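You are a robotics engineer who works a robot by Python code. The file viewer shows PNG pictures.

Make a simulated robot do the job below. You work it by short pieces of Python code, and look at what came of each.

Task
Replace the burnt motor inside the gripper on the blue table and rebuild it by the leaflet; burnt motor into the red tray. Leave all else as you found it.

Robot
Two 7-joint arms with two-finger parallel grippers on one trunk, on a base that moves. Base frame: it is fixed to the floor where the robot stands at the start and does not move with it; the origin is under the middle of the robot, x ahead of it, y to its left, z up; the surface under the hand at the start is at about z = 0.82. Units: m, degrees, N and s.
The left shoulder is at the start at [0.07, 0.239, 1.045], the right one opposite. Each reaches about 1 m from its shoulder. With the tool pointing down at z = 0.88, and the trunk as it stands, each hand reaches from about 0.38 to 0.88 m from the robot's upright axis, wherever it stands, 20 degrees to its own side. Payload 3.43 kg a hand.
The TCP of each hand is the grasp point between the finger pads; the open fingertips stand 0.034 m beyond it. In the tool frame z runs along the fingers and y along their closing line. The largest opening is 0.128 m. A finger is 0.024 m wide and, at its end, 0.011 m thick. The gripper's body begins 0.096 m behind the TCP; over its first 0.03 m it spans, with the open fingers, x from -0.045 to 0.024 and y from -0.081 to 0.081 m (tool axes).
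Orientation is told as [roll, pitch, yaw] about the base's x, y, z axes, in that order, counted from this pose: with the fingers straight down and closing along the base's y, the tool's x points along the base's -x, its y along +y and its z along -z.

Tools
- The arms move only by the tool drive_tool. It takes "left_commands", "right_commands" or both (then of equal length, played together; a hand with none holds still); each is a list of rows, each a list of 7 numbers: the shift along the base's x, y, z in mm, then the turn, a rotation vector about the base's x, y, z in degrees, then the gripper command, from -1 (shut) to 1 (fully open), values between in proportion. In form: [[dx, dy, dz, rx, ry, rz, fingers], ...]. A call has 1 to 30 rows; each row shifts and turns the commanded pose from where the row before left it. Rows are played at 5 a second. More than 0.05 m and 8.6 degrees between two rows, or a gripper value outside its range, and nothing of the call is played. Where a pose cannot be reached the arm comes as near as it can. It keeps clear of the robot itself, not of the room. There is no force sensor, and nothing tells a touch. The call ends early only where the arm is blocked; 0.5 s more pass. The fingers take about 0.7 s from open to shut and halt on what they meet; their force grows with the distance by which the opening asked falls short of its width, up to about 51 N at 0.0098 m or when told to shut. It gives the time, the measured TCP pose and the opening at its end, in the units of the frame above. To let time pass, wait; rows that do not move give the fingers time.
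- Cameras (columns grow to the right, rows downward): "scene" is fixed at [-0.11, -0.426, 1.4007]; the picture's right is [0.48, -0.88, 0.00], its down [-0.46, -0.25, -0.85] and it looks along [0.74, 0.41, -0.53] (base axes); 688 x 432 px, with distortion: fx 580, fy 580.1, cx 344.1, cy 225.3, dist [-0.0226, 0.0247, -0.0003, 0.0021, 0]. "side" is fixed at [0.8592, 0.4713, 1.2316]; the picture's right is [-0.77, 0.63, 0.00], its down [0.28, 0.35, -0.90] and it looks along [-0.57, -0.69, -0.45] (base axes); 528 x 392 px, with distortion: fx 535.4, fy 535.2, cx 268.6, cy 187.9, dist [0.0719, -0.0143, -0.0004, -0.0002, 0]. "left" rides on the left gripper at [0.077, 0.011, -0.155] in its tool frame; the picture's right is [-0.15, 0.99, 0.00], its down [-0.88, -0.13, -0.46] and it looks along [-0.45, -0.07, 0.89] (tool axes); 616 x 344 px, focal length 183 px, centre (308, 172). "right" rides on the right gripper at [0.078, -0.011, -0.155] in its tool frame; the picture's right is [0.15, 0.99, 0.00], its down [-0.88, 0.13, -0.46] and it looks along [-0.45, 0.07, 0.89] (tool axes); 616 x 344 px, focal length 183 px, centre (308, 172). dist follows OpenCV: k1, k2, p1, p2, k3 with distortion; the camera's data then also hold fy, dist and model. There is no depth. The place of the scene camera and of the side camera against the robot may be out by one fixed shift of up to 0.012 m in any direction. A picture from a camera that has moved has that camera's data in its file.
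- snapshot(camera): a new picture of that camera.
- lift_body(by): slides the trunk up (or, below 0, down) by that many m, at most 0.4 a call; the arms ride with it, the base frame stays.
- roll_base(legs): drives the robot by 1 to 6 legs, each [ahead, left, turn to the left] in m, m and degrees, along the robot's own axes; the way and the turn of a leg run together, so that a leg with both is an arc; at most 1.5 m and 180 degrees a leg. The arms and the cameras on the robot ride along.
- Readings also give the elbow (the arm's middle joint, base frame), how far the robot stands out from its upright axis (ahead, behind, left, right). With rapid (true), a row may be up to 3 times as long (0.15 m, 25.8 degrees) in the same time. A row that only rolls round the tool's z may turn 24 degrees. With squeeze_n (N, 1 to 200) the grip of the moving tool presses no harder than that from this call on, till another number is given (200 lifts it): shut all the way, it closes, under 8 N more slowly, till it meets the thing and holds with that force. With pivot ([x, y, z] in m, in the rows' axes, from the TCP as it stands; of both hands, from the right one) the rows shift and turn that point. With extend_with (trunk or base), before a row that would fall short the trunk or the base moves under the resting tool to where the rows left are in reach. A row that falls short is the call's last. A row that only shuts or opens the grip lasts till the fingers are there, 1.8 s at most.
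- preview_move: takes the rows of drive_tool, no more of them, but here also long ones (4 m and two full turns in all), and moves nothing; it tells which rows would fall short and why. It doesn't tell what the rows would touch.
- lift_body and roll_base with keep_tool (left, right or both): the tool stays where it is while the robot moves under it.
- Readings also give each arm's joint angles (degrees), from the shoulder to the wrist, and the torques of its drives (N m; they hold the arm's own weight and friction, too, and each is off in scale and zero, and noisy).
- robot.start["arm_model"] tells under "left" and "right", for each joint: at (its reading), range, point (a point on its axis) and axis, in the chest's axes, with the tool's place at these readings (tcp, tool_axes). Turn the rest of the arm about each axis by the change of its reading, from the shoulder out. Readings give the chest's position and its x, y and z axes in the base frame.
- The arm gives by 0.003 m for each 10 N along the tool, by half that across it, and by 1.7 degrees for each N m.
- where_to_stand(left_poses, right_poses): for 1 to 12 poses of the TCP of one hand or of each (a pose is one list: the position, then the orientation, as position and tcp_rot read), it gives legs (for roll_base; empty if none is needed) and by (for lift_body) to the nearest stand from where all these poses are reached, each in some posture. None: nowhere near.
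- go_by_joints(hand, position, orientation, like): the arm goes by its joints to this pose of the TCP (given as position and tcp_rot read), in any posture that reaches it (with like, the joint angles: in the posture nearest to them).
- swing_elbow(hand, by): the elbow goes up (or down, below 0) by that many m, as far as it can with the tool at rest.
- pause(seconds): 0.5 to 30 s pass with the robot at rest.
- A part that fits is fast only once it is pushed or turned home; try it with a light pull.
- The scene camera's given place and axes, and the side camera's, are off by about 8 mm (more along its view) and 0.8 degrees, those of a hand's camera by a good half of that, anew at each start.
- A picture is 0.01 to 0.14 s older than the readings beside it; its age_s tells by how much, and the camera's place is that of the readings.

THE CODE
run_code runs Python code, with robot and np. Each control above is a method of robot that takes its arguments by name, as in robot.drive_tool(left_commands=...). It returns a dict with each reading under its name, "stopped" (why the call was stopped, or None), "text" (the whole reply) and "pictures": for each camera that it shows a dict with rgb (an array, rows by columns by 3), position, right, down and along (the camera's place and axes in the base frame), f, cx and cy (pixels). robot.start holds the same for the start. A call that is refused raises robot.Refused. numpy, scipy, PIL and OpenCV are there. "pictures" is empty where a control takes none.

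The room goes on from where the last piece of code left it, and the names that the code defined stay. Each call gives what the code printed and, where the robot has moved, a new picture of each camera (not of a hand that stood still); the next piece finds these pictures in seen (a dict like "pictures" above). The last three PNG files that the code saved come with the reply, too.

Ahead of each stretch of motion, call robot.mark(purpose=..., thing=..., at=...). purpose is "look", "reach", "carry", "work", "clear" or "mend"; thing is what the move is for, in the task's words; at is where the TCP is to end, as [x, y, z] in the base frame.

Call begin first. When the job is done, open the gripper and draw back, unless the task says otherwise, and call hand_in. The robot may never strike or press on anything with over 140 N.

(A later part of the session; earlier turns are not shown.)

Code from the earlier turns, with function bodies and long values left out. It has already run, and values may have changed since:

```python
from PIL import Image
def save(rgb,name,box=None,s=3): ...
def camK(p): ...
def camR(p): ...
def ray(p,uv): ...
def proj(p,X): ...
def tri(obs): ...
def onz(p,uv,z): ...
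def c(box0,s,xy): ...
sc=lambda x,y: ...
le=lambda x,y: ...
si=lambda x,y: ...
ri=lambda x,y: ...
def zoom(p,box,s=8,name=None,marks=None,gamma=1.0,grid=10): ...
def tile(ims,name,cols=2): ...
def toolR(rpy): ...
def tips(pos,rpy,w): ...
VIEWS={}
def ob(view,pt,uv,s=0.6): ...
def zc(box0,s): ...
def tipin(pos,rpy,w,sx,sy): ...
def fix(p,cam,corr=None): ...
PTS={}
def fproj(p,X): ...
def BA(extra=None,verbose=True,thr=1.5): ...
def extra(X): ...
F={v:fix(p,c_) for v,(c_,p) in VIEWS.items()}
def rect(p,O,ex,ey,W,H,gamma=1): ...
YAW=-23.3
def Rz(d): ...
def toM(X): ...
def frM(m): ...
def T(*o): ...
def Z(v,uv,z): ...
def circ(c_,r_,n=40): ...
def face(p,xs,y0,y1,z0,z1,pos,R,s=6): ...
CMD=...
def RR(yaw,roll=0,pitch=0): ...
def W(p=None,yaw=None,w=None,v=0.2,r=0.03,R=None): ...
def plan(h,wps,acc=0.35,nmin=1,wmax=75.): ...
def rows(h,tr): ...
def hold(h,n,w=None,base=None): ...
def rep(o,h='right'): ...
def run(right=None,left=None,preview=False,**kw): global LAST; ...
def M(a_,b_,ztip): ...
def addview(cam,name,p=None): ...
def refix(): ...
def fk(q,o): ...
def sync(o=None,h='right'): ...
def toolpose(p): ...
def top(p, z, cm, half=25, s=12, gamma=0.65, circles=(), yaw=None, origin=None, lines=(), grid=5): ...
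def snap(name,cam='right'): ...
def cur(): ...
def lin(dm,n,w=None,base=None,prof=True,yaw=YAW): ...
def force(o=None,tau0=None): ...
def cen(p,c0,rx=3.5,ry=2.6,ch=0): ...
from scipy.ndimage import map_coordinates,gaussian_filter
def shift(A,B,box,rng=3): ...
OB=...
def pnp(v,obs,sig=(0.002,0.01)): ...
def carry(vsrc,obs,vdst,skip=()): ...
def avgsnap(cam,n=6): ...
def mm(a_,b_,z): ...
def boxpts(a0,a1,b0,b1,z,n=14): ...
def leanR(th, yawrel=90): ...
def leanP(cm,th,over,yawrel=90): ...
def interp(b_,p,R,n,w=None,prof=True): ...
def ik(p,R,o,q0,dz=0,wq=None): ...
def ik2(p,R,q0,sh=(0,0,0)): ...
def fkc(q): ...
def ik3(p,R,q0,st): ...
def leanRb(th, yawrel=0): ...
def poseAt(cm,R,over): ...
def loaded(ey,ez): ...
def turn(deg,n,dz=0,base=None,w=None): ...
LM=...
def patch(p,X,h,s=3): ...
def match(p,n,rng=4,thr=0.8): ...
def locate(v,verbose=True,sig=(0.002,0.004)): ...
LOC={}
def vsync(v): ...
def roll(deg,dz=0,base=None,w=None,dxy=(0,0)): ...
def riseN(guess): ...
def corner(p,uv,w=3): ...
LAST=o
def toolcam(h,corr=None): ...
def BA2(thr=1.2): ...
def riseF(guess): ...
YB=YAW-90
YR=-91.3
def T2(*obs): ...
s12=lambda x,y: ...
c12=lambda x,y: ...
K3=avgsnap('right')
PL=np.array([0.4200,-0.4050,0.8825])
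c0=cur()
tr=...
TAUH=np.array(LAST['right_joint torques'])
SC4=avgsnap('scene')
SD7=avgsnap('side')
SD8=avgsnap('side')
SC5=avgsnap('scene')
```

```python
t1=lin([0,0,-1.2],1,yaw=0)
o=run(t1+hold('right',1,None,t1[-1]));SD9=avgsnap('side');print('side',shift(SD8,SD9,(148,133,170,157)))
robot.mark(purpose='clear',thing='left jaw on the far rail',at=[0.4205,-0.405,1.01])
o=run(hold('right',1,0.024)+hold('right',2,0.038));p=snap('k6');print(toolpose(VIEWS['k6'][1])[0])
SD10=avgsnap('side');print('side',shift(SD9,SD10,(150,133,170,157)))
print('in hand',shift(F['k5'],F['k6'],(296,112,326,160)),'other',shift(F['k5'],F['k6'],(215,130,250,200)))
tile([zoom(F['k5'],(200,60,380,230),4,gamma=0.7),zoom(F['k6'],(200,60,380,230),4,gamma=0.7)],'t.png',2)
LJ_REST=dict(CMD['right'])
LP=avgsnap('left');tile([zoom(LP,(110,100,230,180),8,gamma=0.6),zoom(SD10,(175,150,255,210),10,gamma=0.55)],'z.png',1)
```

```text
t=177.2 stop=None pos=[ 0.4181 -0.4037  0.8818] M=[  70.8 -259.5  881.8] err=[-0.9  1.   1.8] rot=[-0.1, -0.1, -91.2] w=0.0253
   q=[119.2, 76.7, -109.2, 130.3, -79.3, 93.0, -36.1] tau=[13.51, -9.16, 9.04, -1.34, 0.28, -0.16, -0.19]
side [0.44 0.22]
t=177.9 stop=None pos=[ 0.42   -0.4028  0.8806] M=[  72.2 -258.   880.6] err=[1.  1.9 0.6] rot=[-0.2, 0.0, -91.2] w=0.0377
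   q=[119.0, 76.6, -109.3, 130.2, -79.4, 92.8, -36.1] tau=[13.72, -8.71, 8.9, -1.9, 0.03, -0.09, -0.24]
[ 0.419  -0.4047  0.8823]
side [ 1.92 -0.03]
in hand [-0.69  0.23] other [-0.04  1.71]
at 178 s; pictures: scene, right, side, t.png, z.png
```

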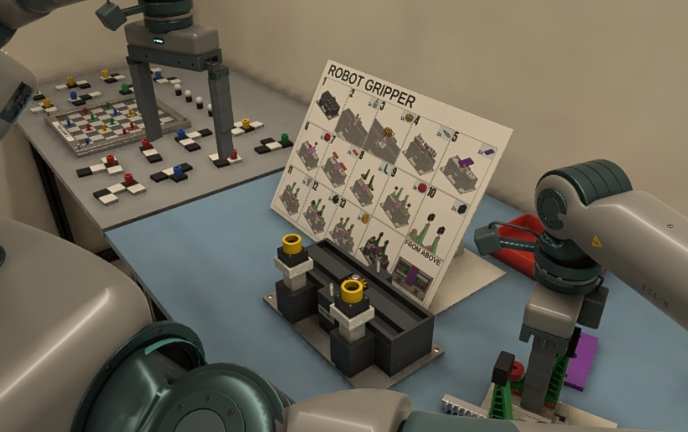

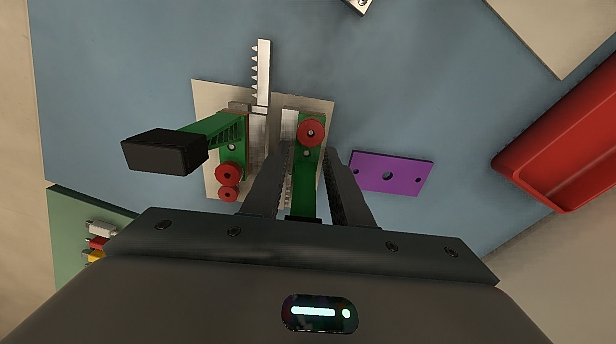

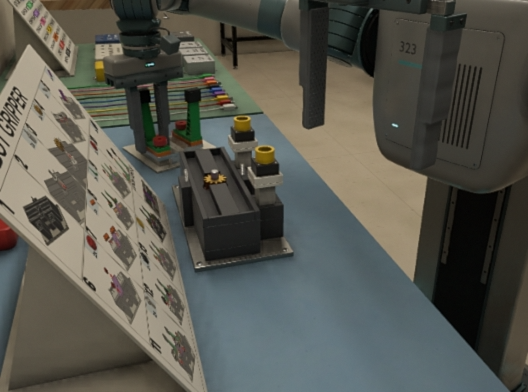

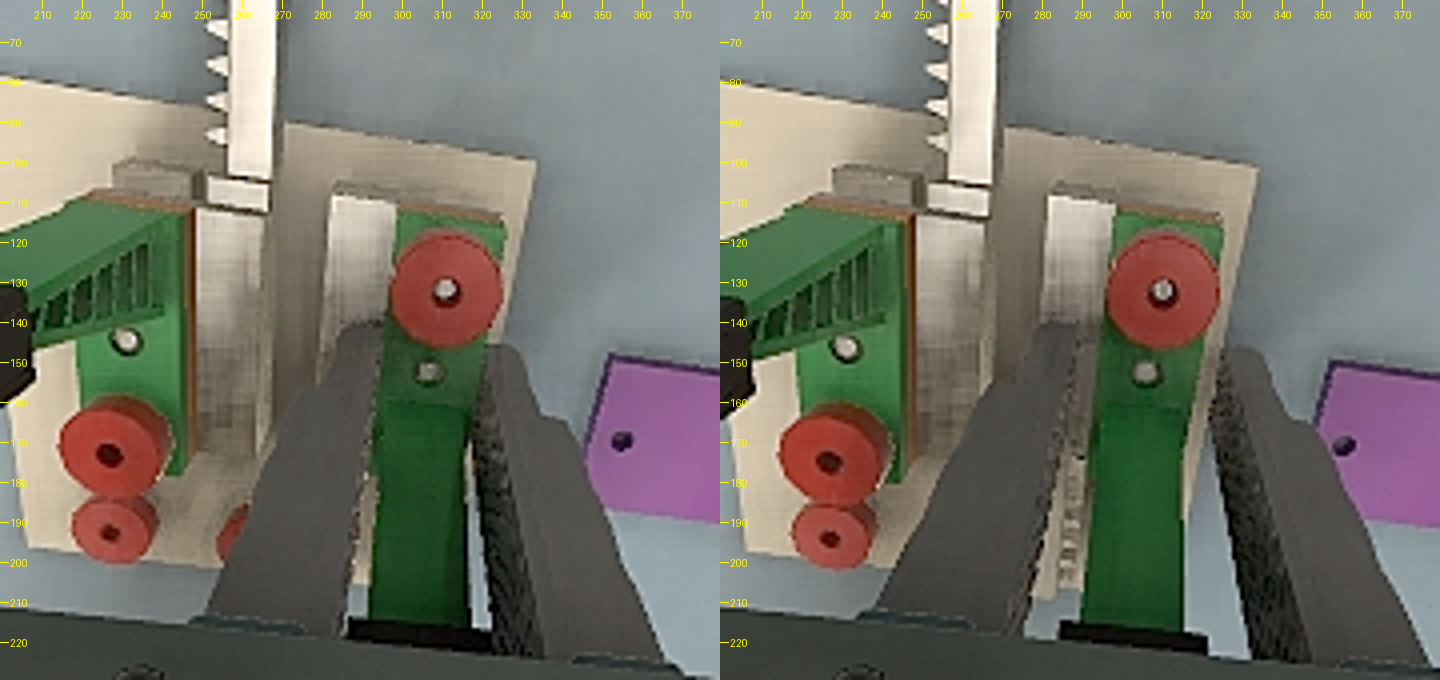

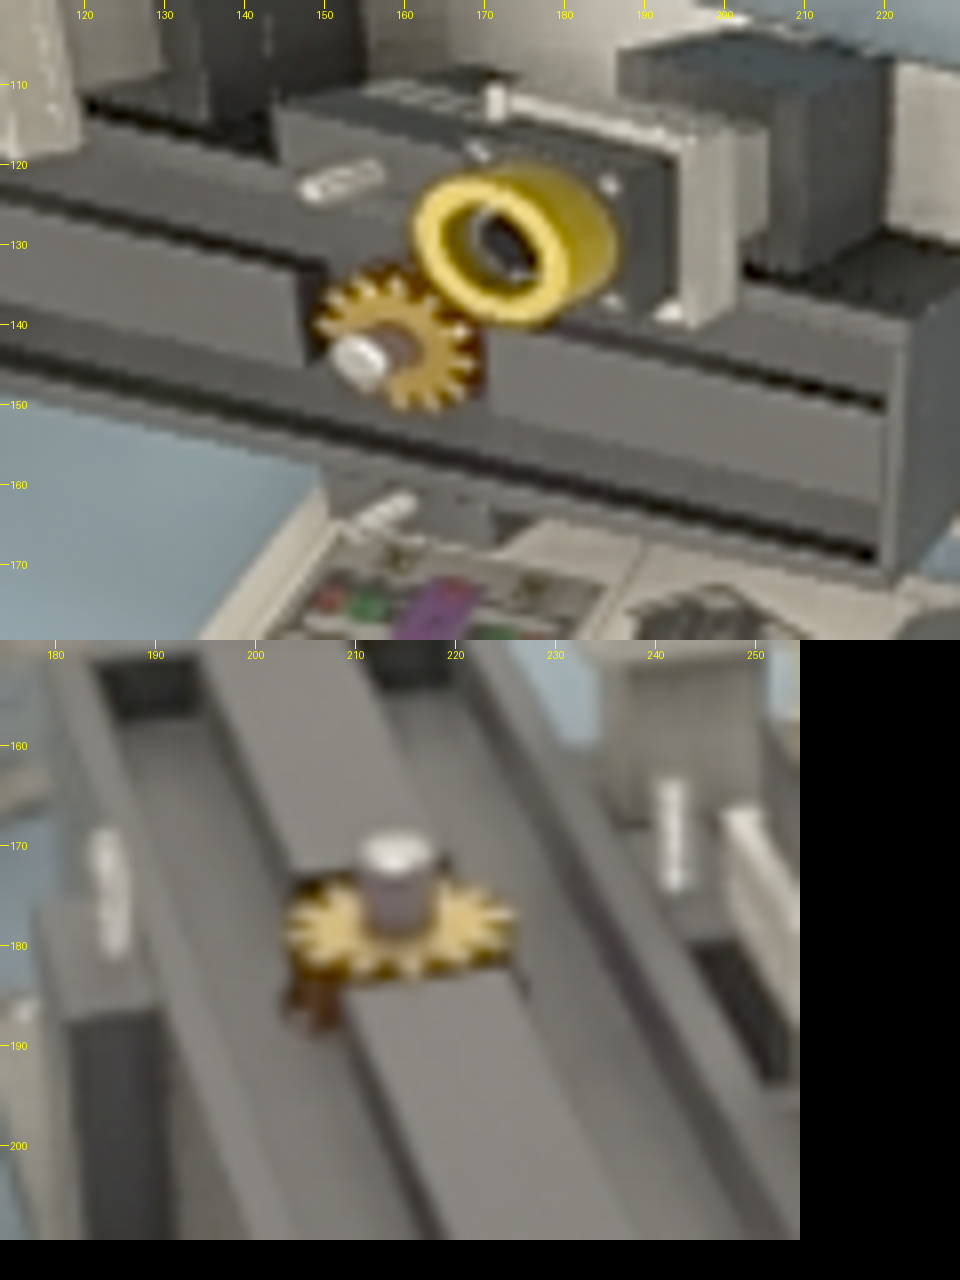

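```python
ims=[]
for v in ['j1','j2']:
    ims.append(top(LOC[v][0],891.5,(0,0),half=(48,32),s=12,gamma=0.5,circles=[(0.7,0.7,17.5)],grid=5))
tile(ims,'t.png',2)
def prof(p,z,a0,a1,b0,b1,ch=None):
    A=np.arange(a0,a1,0.25);B=np.linspace(b0,b1,15);I=np.asarray(p['rgb']).astype(float);I=I.mean(2) if ch is None else I[...,ch]
    out=[]
    for b_ in B:
        uv=fproj(p,mm(A,0*A+b_,0*A+z));out.append(map_coordinates(I,[uv[:,1],uv[:,0]],order=3))
    return A,np.mean(out,0)
import matplotlib
```

```text
Traceback (most recent call last):
  File "code90", line 11, in <module>
    import matplotlib
ModuleNotFoundError: No module named 'matplotlib'
at 178 s; pictures: t.png
```

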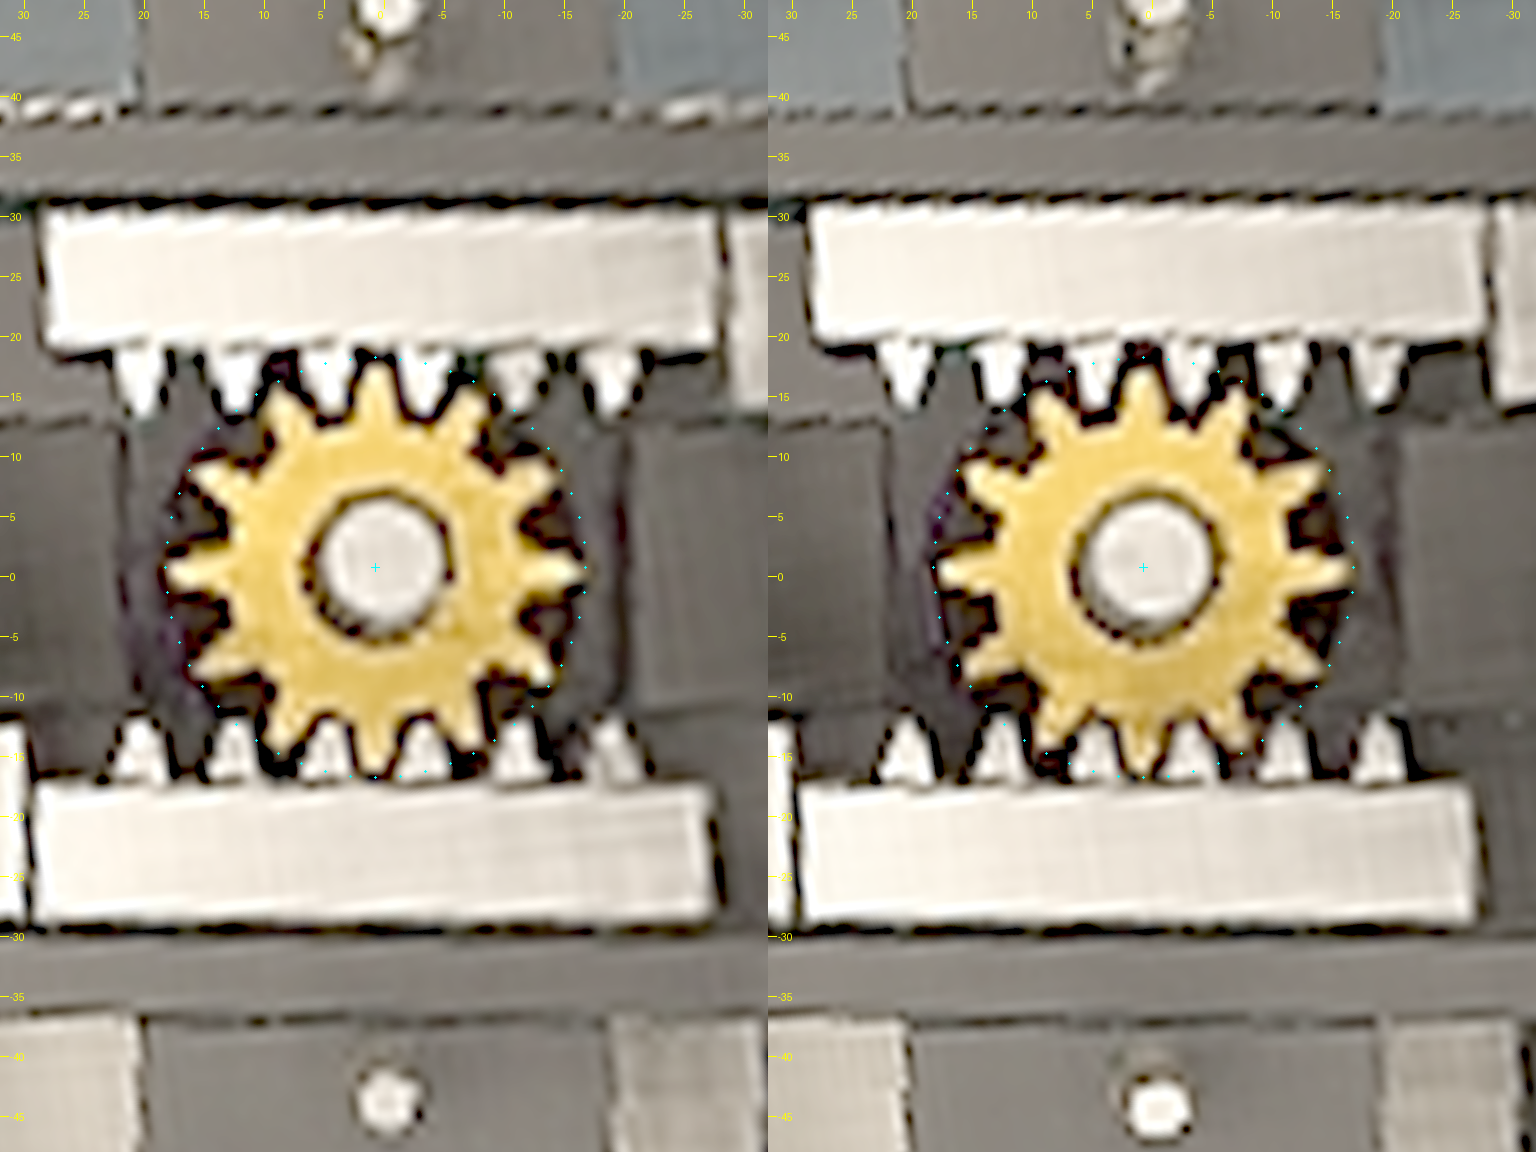

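```python
for n in ['nutL','nutR','pinL','pinR']:
    LM.pop(n,None) if isinstance(LM,dict) else None
print(list(LM))
p0=CMD['right']['p']
tr=plan('right',[W([p0[0],p0[1]+0.003,0.965],YR,v=0.15,r=0.035),W(M(25,-100,940),YB+3,v=0.22,r=0.03),W(M(0.8,0.7,935),YB,v=0.2,r=0.025),W(M(0.8,0.7,899),YB,v=0.08)])
for i,t in enumerate(tr): t['w']=0.046 if i<8 else 0.0375
print(len(tr));print(run(tr,preview=True))
for t in tr: print(t['p'].round(4),(toM(t['p'])*1000-[0,0,34]).round(1),t['R'].as_euler('xyz',degrees=True)[2].round(1),round(t['w'],4))
```

```text
['yelL', 'yelR', 'cR1', 'cR3', 'cR4', 'cL1', 'cL4', 'cL2', 'scNL', 'scNR', 'plNL', 'plNR', 'scFL', 'scFR', 'plFL', 'cR2', 'cL3', 'plFR', 'studN', 'studF']
14
every row is in reach
[ 0.419  -0.4045  0.8867] [  72.  -259.9  852.7] -91.3 0.046
[ 0.419  -0.4038  0.9069] [  71.7 -259.2  872.9] -91.3 0.046
[ 0.419  -0.4025  0.9358] [  71.2 -258.   901.8] -91.3 0.046
[ 0.4201 -0.3931  0.957 ] [  68.5 -249.   923. ] -91.4 0.046
[ 0.4235 -0.3652  0.967 ] [  60.6 -222.1  933. ] -95.6 0.046
[ 0.4288 -0.3225  0.9694] [  48.5 -180.7  935.4] -100.6 0.046
[ 0.4341 -0.2797  0.9717] [  36.5 -139.4  937.7] -105.5 0.046
[ 0.4397 -0.2377  0.9732] [ 25.  -98.6 939.2] -110.3 0.046
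[ 0.446  -0.1991  0.972 ] [ 15.5 -60.6 938. ] -111.5 0.0375
[ 0.4522 -0.1629  0.9703] [  7.  -24.9 936.3] -112.5 0.0375
[ 0.4555 -0.1442  0.9641] [  2.5  -6.4 930.1] -113.2 0.0375
[ 0.4565 -0.1382  0.954 ] [  1.1  -0.5 920. ] -113.3 0.0375
[ 0.4567 -0.137   0.9397] [  0.8   0.7 905.7] -113.3 0.0375
[ 0.4567 -0.137   0.933 ] [  0.8   0.7 899. ] -113.3 0.0375
at 178 s; pictures: scene, side
```

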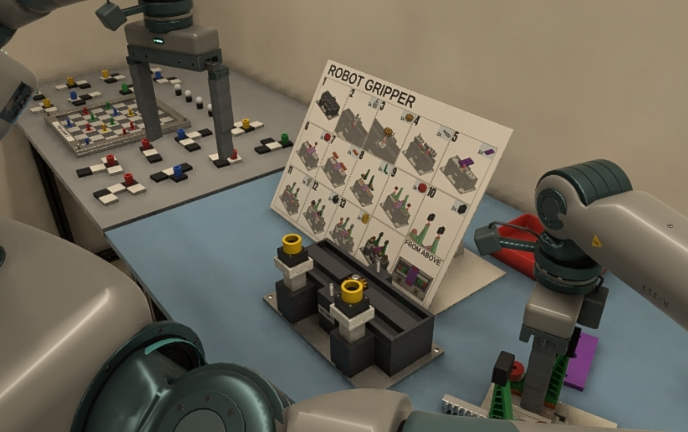

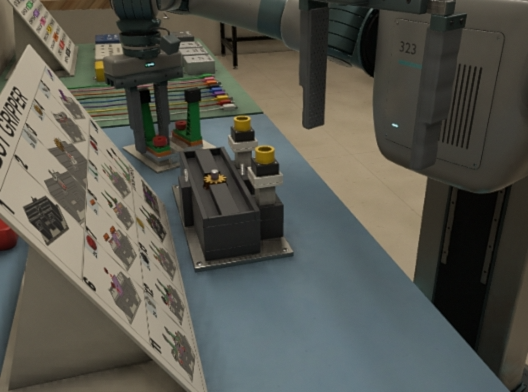

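```python
robot.mark(purpose='reach',thing='pinion',at=M(0.8,0.7,884).tolist())
o=run(tr);p=snap('p1');print(toM(toolpose(VIEWS['p1'][1])[0])*1000-[0,0,34])
r=locate('p1');print(OB.get('p1'))
P1=avgsnap('right');SDP=avgsnap('side');LP1=avgsnap('left')
zoom(P1,(240,100,380,210),9,'z.png',gamma=0.55,marks=[fproj(LOC['p1'][0],PTS[n][None])[0] for n in LM] if 'p1' in LOC else None)
tile([zoom(SDP,(170,130,260,210),10,gamma=0.55),zoom(LP1,(115,105,205,175),10,gamma=0.55)],'t.png',2)
```

```text
t=181.8 stop=None pos=[ 0.4588 -0.1365  0.9343] M=[  2.5   2.  934.3] err=[2.1 0.5 1.3] rot=[0.1, 0.1, -113.3] w=0.0377
   q=[120.0, 35.8, -104.7, 125.5, -68.5, 79.4, 17.8] tau=[23.34, -1.9, 8.65, -3.35, 0.01, 0.04, -0.26]
[  1.8399   0.9974 900.4646]
p1 tips [  1.4   1.  899.3] rpy [   0.15    0.07 -113.17] rms 0.3 7 | minus cmd [0.6 0.3 0.3]
{'yelL': array([225.6719,  78.4598]), 'cR3': array([227.3716, 210.1317]), 'cL4': array([215.264 ,  55.3845]), 'cL2': array([251.7277,  99.842 ]), 'scNL': array([255.7076,  21.7778]), 'cL3': array([251.4537,  62.4534]), 'studN': array([264.045 , 152.6716])}
at 182 s; pictures: scene, right, side, z.png, t.png
```

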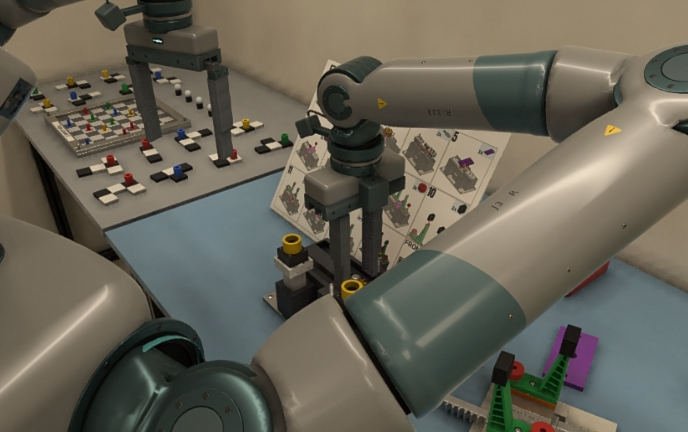

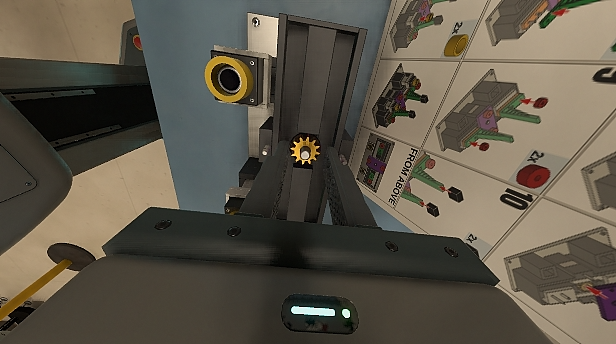

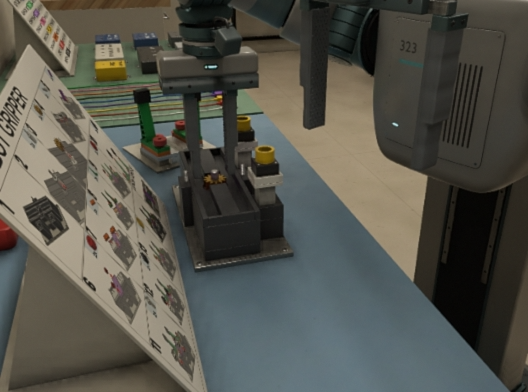

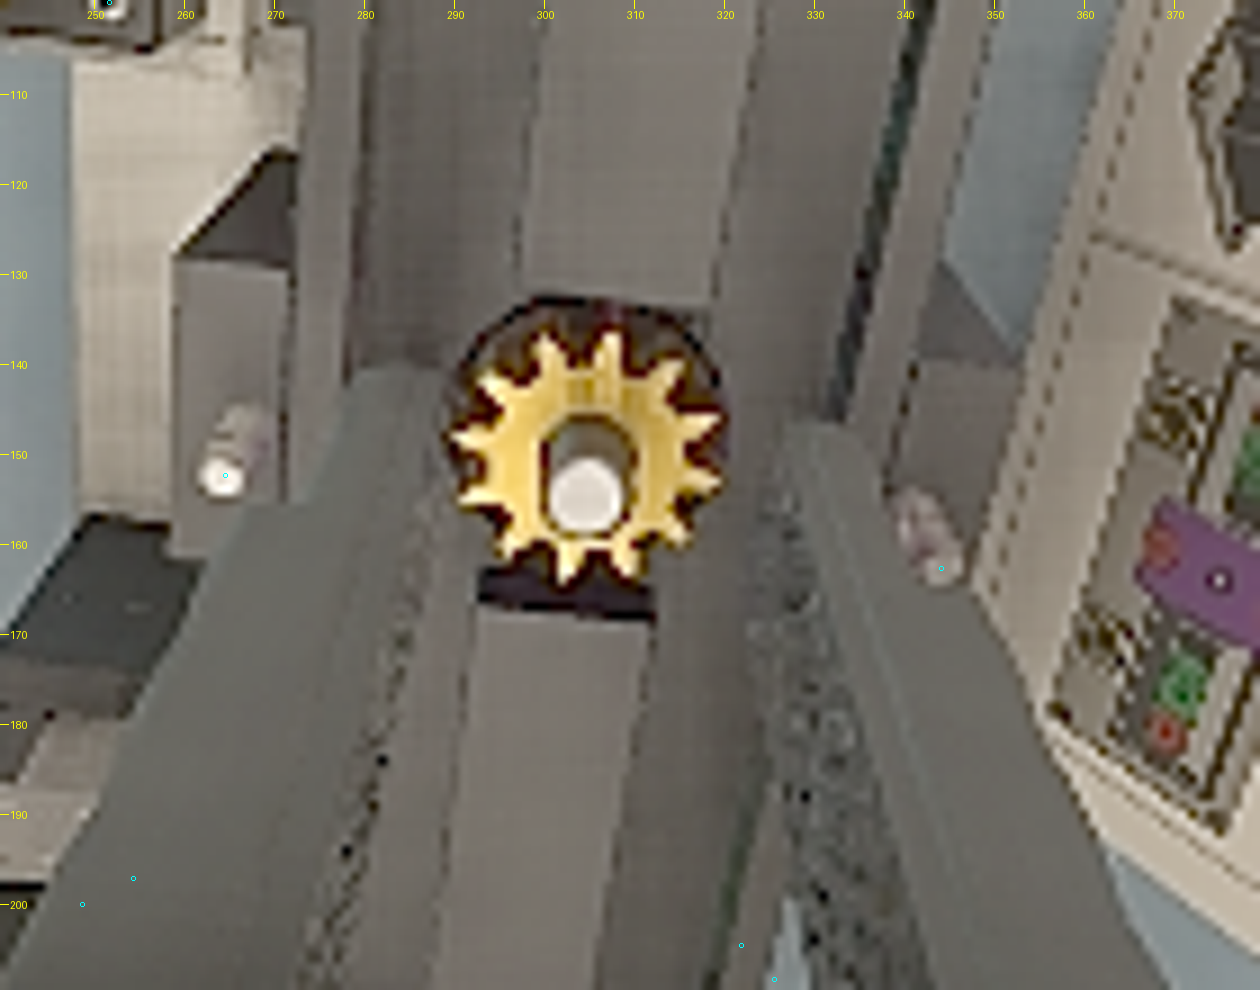

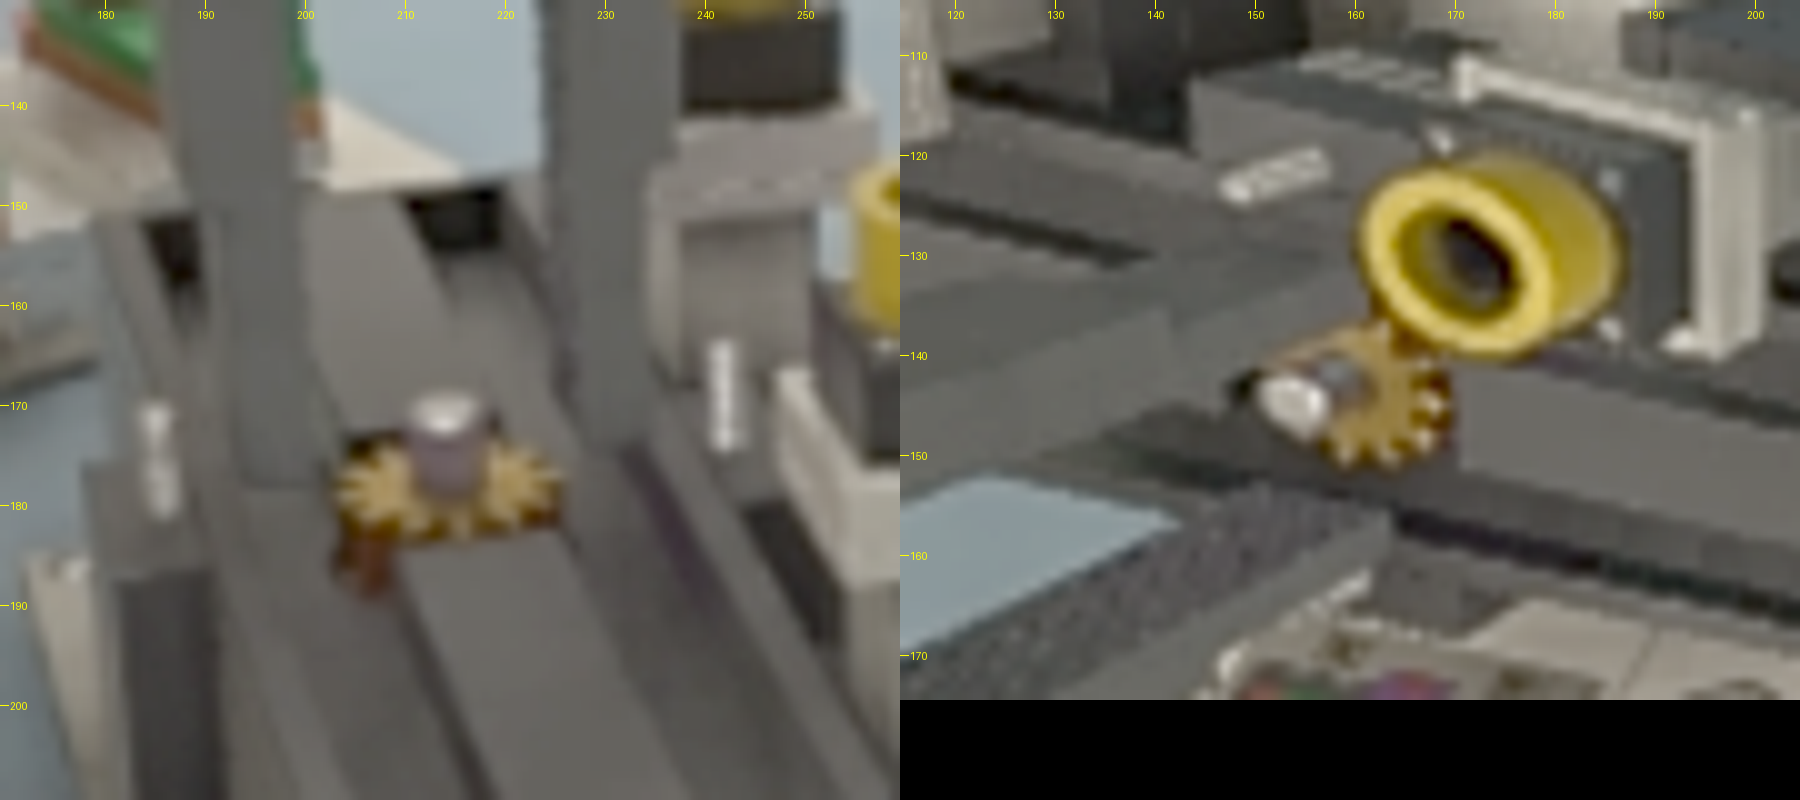

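```python
q=dict(LOC['p1'][0]);q['rgb']=P1['rgb']
def enh(im,lo,hi):
    A=np.asarray(im).astype(float);return Image.fromarray(((A-lo)/(hi-lo)*255).clip(0,255).astype(np.uint8))
tile([enh(top(q,898.1,(0,5),half=(45,30),s=12,gamma=0.6,grid=5),60,170),enh(top(q,891.5,(0,5),half=(45,30),s=12,gamma=0.6,grid=5,circles=[(0.8,0.7,17.5)]),60,170),top(q,891.5,(0,5),half=(45,30),s=12,gamma=0.9,grid=5,circles=[(0.8,0.7,17.5)])],'t.png',3)
for z,b0,b1 in[(891.5,25,40),(898.1,8,11.5)]:
    A,v=prof(q,z,-42,42,b0,b1)
    print(z,' '.join('%.1f:%d'%(a_,x) for a_,x in zip(A[::2],v[::2]) if 15<abs(a_)<36))
```

```text
891.5 -35.5:55 -35.0:52 -34.5:52 -34.0:52 -33.5:52 -33.0:52 -32.5:54 -32.0:58 -31.5:55 -31.0:40 -30.5:22 -30.0:17 -29.5:24 -29.0:33 -28.5:39 -28.0:41 -27.5:40 -27.0:37 -26.5:36 -26.0:35 -25.5:35 -25.0:36 -24.5:37 -24.0:38 -23.5:38 -23.0:38 -22.5:37 -22.0:37 -21.5:38 -21.0:38 -20.5:37 -20.0:36 -19.5:36 -19.0:38 -18.5:40 -18.0:41 -17.5:42 -17.0:43 -16.5:43 -16.0:44 -15.5:44 15.5:47 16.0:47 16.5:46 17.0:46 17.5:46 18.0:46 18.5:45 19.0:44 19.5:43 20.0:42 20.5:42 21.0:42 21.5:41 22.0:41 22.5:40 23.0:40 23.5:40 24.0:39 24.5:39 25.0:39 25.5:39 26.0:38 26.5:38 27.0:41 27.5:44 28.0:39 28.5:26 29.0:15 29.5:11 30.0:9 30.5:10 31.0:24 31.5:46 32.0:59 32.5:58 33.0:52 33.5:50 34.0:51 34.5:51 35.0:51 35.5:51
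898.1 -35.5:56 -35.0:62 -34.5:62 -34.0:61 -33.5:60 -33.0:59 -32.5:58 -32.0:59 -31.5:63 -31.0:65 -30.5:54 -30.0:34 -29.5:26 -29.0:37 -28.5:49 -28.0:52 -27.5:51 -27.0:50 -26.5:50 -26.0:50 -25.5:48 -25.0:46 -24.5:45 -24.0:44 -23.5:44 -23.0:42 -22.5:40 -22.0:40 -21.5:42 -21.0:44 -20.5:44 -20.0:43 -19.5:44 -19.0:43 -18.5:38 -18.0:32 -17.5:28 -17.0:24 -16.5:24 -16.0:27 -15.5:27 15.5:13 16.0:25 16.5:40 17.0:46 17.5:43 18.0:39 18.5:38 19.0:39 19.5:39 20.0:38 20.5:38 21.0:39 21.5:36 22.0:34 22.5:36 23.0:41 23.5:44 24.0:45 24.5:44 25.0:43 25.5:43 26.0:46 26.5:50 27.0:51 27.5:47 28.0:45 28.5:46 29.0:48 29.5:48 30.0:48 30.5:48 31.0:48 31.5:48 32.0:48 32.5:46 33.0:45 33.5:44 34.0:44 34.5:45 35.0:45 35.5:38
at 182 s; pictures: none, as the robot has not moved
```

```python
tile([enh(top(q,898.1,(0,5),half=(45,30),s=11,gamma=0.6,grid=5),60,170),enh(top(q,891.5,(0,5),half=(45,30),s=11,gamma=0.6,grid=5,circles=[(0.8,0.7,17.5)]),60,170)],'t2.png',2)
top(q,891.5,(0,0),half=(25,25),s=16,gamma=0.9,grid=5,circles=[(0.8,0.7,17.5)]).save('z2.png')
```

```text
at 182 s; pictures: t2.png, z2.png
```

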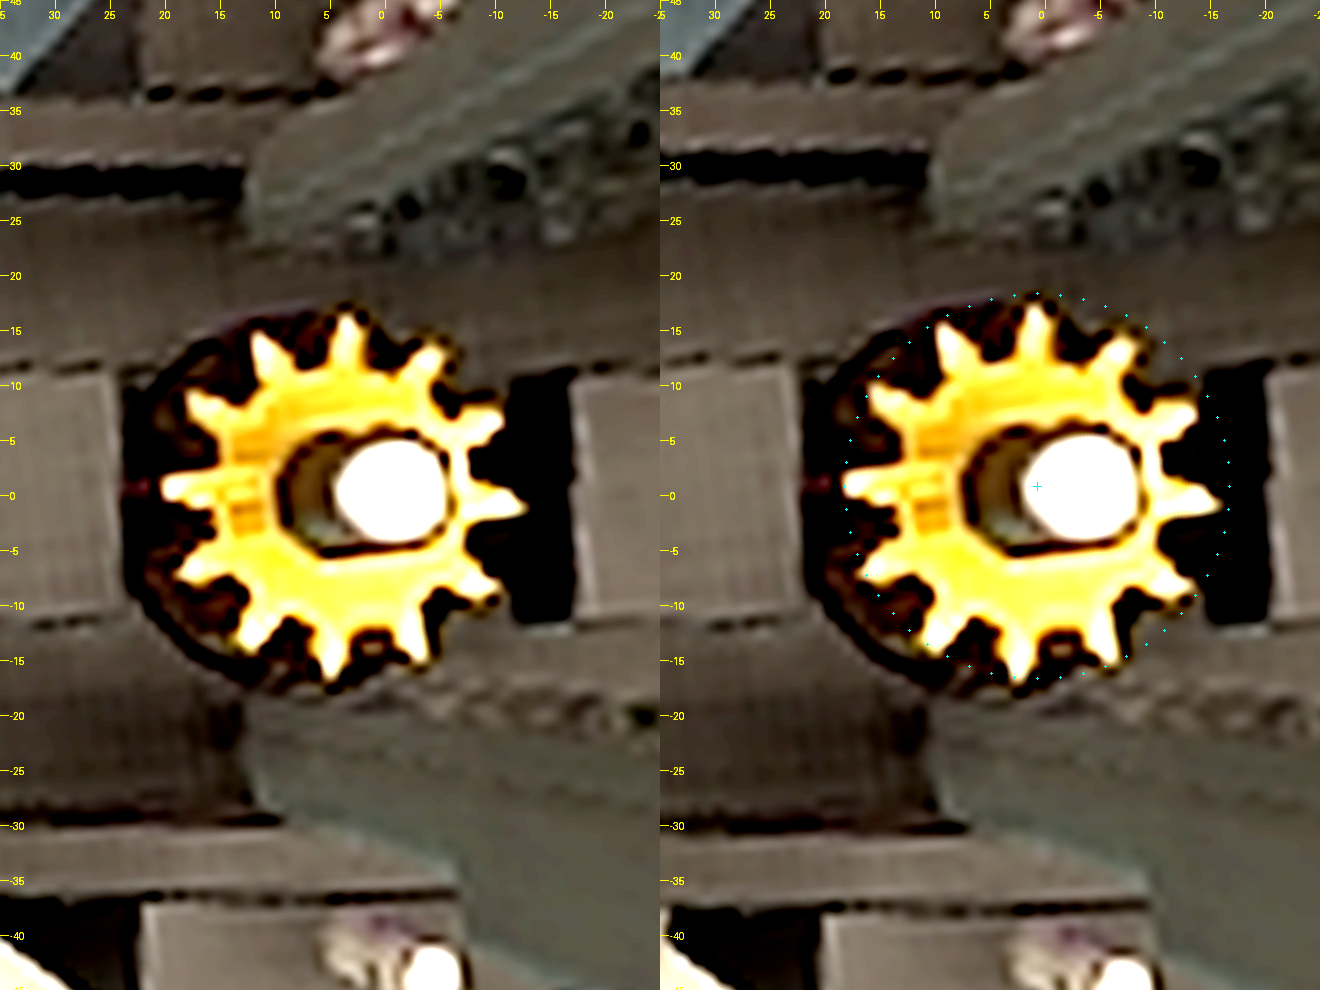

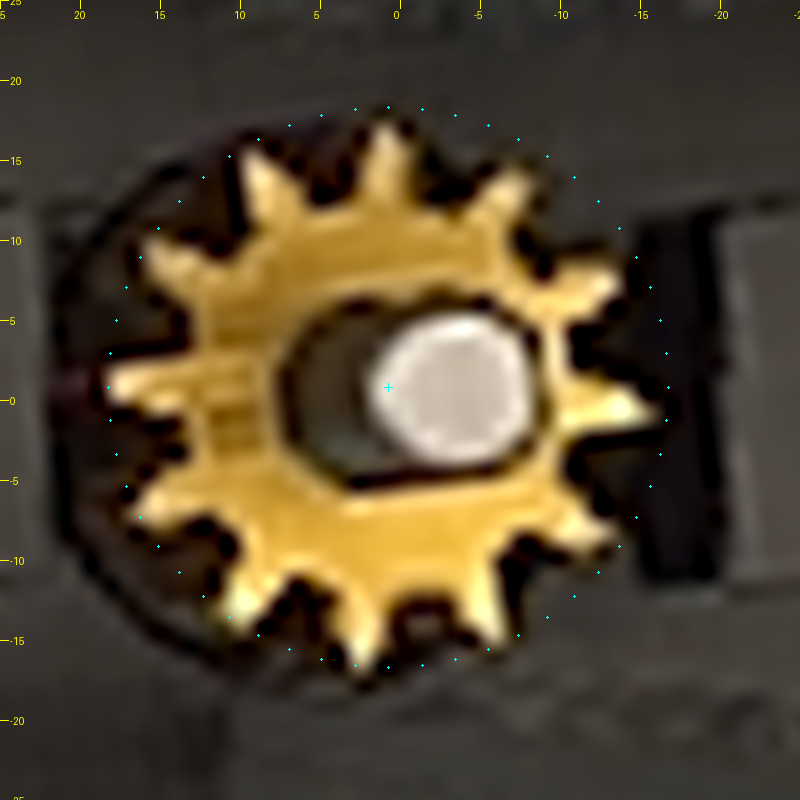

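```python
t1=lin([-1.0,0.2,-5.8],2)
o=run(t1);p=snap('p2');print(toM(toolpose(VIEWS['p2'][1])[0])*1000-[0,0,34])
r=locate('p2');print(OB.get('p2'))
P2=avgsnap('right');q=dict(LOC['p2'][0]);q['rgb']=P2['rgb']
TP=np.array(LAST['right_joint torques'])
enh(top(q,891.8,(0,5),half=(45,30),s=11,gamma=0.6,grid=5,circles=[(0.5,1.0,17.5)]),60,170).save('t.png')
```

```text
t=182.6 stop=None pos=[ 0.4571 -0.1372  0.9283] M=[  1.2   0.6 928.3] err=[ 1.2 -0.8  1.1] rot=[0.1, 0.1, -113.3] w=0.0377
   q=[119.5, 35.8, -105.0, 125.8, -69.1, 79.1, 18.1] tau=[22.49, -2.67, 8.48, -3.03, -0.09, -0.12, -0.17]
[  1.3766   1.3642 895.1408]
p2 tips [  1.5   0.8 895.6] rpy [   0.14    0.02 -113.16] rms 0.34 7 | minus cmd [ 1.7 -0.1  2.4]
{'yelL': array([223.0462,  78.4094]), 'cR3': array([225.8396, 212.156 ]), 'cL4': array([212.4532,  54.4106]), 'cL2': array([250.1826, 100.1999]), 'scNL': array([254.8212,  20.4536]), 'cL3': array([249.7781,  61.8229]), 'studN': array([263.3039, 154.2611])}
at 183 s; pictures: scene, right, side, t.png
```

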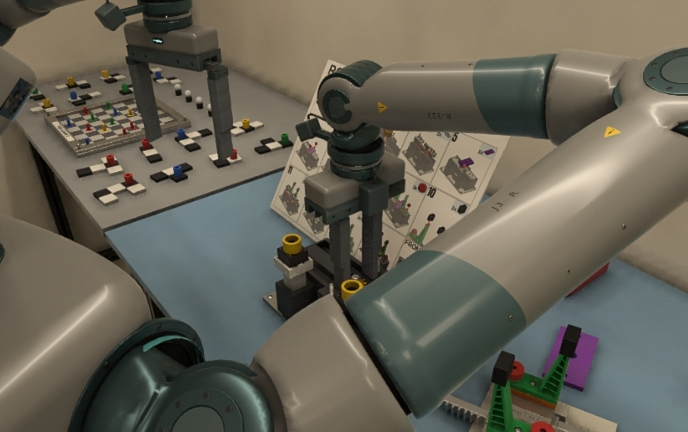

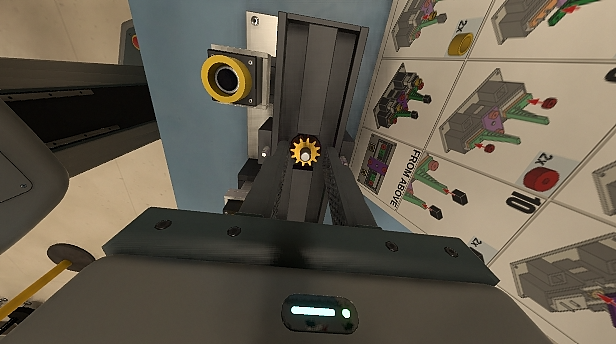

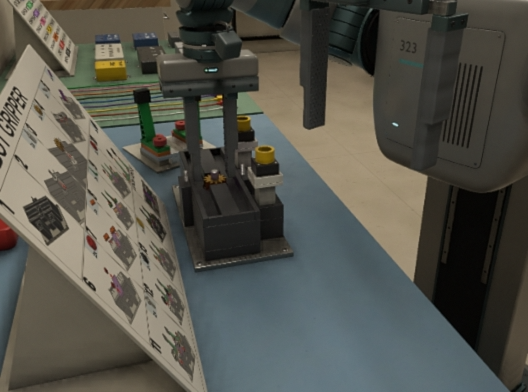

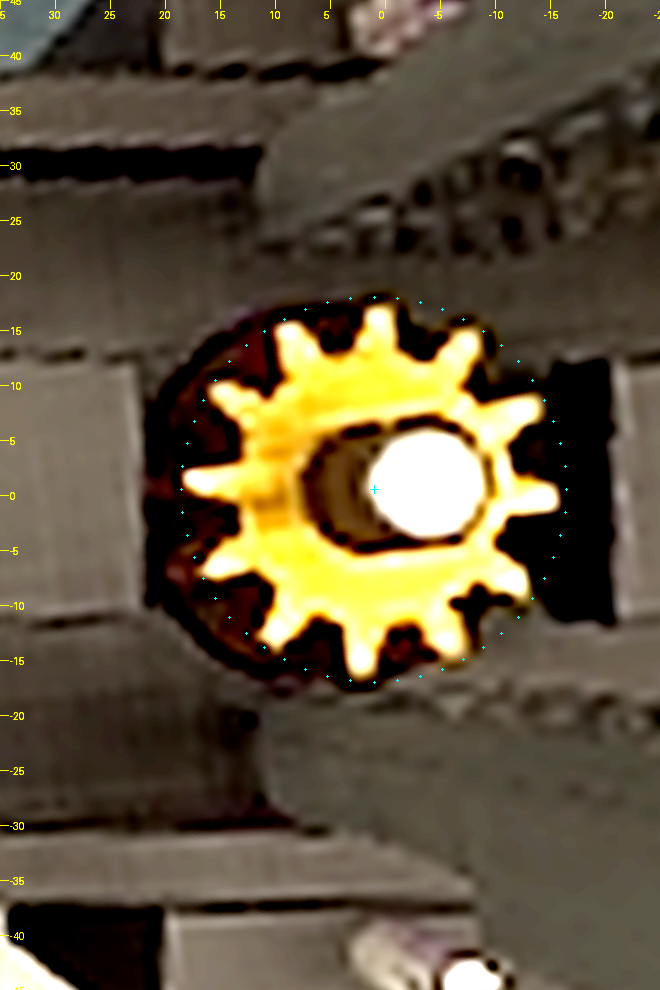

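```python
t1=lin([-0.8,0.2,-1.5],1);t1+=lin([0,0,-9.3],4,base=t1[-1])
o=run(t1);p=snap('p3');print(toM(toolpose(VIEWS['p3'][1])[0])*1000-[0,0,34],force(tau0=TP))
r=locate('p3');print(OB.get('p3'))
P3=avgsnap('right');q=dict(LOC['p3'][0]);q['rgb']=P3['rgb']
enh(top(q,891.5,(0,5),half=(45,30),s=11,gamma=0.6,grid=5,circles=[(0.5,1.0,17.5)]),60,170).save('t.png')
SDP3=avgsnap('side');zoom(SDP3,(170,130,260,210),10,'z.png',gamma=0.55)
```

```text
t=183.9 stop=None pos=[ 0.4559 -0.1355  0.9258] M=[ -0.5   1.7 925.8] err=[0.7 0.4 9.4] rot=[-0.4, 0.1, -113.2] w=0.0374
   q=[119.6, 35.7, -105.6, 125.7, -68.7, 78.3, 17.7] tau=[14.65, -4.11, 2.56, -0.27, -0.01, -0.55, -0.22]
[  0.9941   0.3135 893.0604] [ -1.    1.6 -20.8]
p3 tips [ -0.8   1.3 892.9] rpy [  -0.29    0.17 -113.07] rms 0.39 6 | minus cmd [ 0.2  0.2 10.5]
{'yelL': array([225.633 ,  79.6027]), 'cL4': array([214.8607,  55.3913]), 'cL2': array([252.9953, 101.5662]), 'scNL': array([257.2229,  21.3842]), 'cL3': array([252.505 ,  62.8176]), 'studN': array([264.9817, 155.3438])}
at 184 s; pictures: scene, side, t.png, z.png
```

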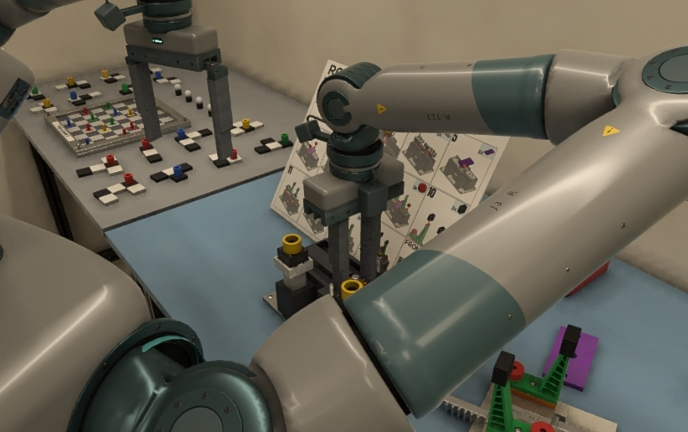

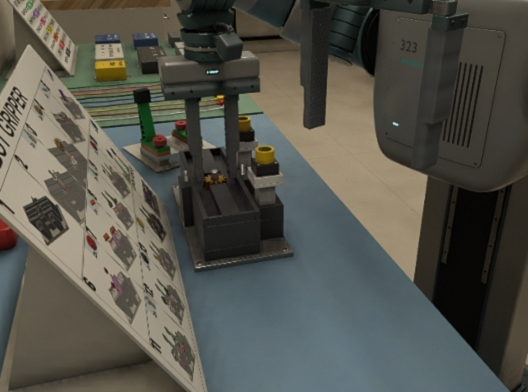

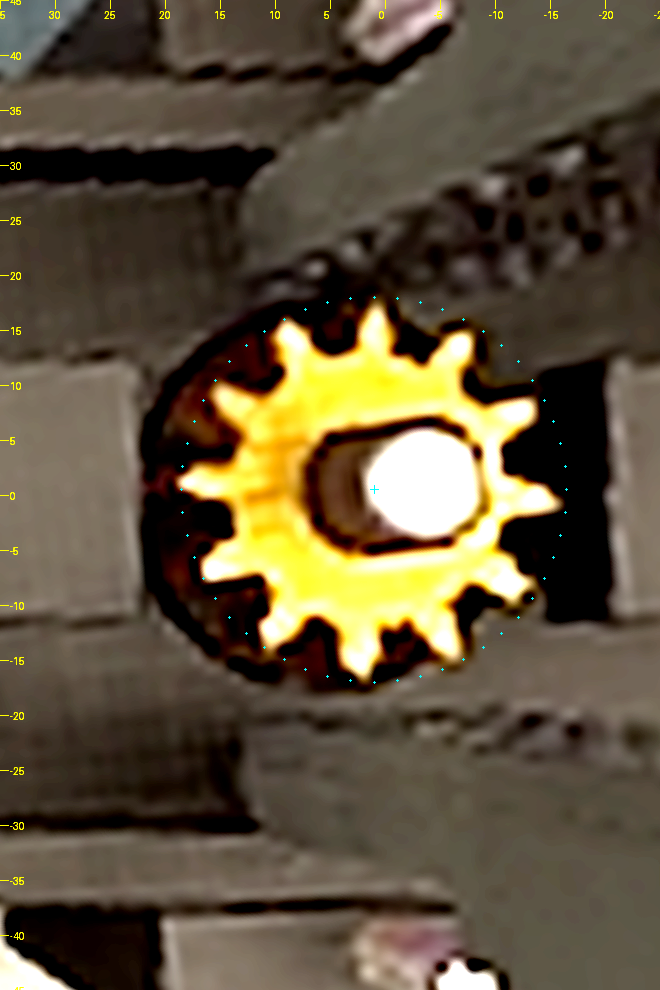

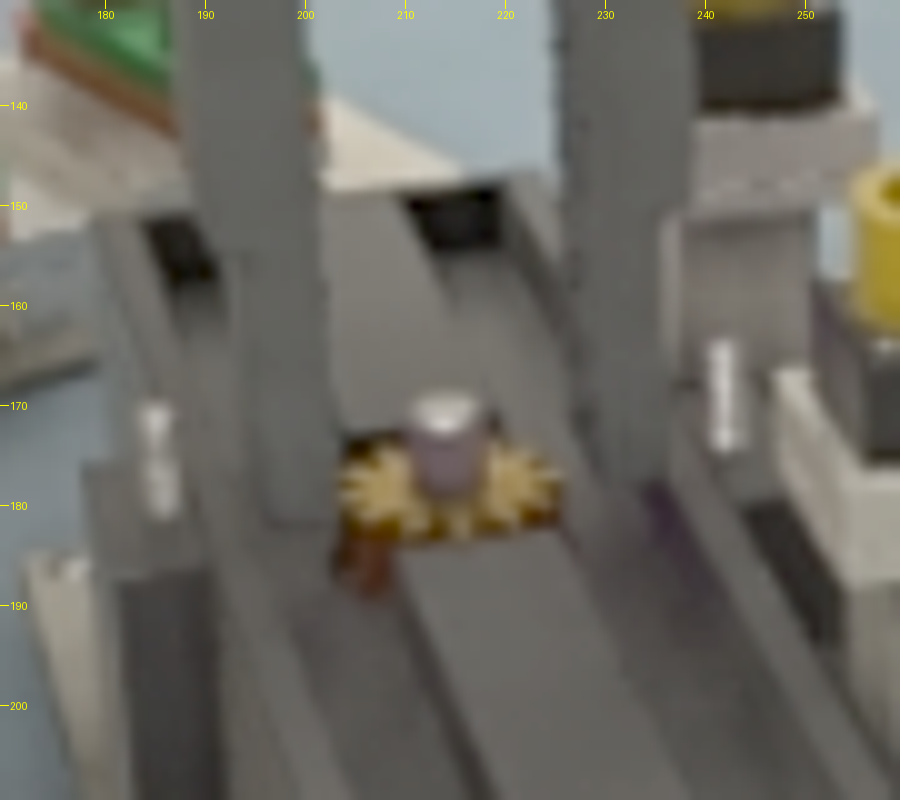

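```python
robot.mark(purpose='mend',thing='fingertips into the channels beside the pinion',at=M(0.8,0.7,884).tolist())
print(cur())
t1=lin([0.6,0,9.6],2);t1+=lin([0.9,0,0],1,base=t1[-1]);t1+=lin([0,0,-4.5],2,base=t1[-1])
o=run(t1);p=snap('p4');print(cur(),toM(toolpose(VIEWS['p4'][1])[0])*1000-[0,0,34],force(tau0=TP))
r=locate('p4');print(OB.get('p4'))
P4=avgsnap('right');q=dict(LOC['p4'][0]);q['rgb']=P4['rgb']
enh(top(q,891.5,(0,5),half=(45,30),s=11,gamma=0.6,grid=5,circles=[(0.5,1.0,17.5)]),60,170).save('t.png')
SDP4=avgsnap('side');zoom(SDP4,(170,130,260,210),10,'z.png',gamma=0.55)
```

```text
[ -1.    1.1 882.4]
t=185.1 stop=None pos=[ 0.4563 -0.137   0.9259] M=[  0.4   0.5 925.9] err=[-0.3 -0.5  4.4] rot=[0.3, 0.0, -113.3] w=0.0375
   q=[119.8, 35.7, -105.6, 126.0, -69.4, 78.4, 18.2] tau=[19.84, -3.03, 6.09, -2.33, -0.01, -0.16, -0.17]
[  0.5   1.1 887.5] [  1.9199   0.3293 893.3557] [-0.2  0.  -7.2]
p4 tips [  0.5   0.9 892.3] rpy [   0.25    0.14 -113.07] rms 0.35 6 | minus cmd [-0.  -0.2  4.8]
{'yelL': array([222.9907,  78.6478]), 'cL4': array([212.023 ,  54.2555]), 'cL2': array([250.7918, 100.8374]), 'scNL': array([255.2801,  20.1955]), 'cL3': array([250.225,  61.724]), 'studN': array([263.6968, 155.3294])}
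at 185 s; pictures: scene, side, t.png, z.png
```

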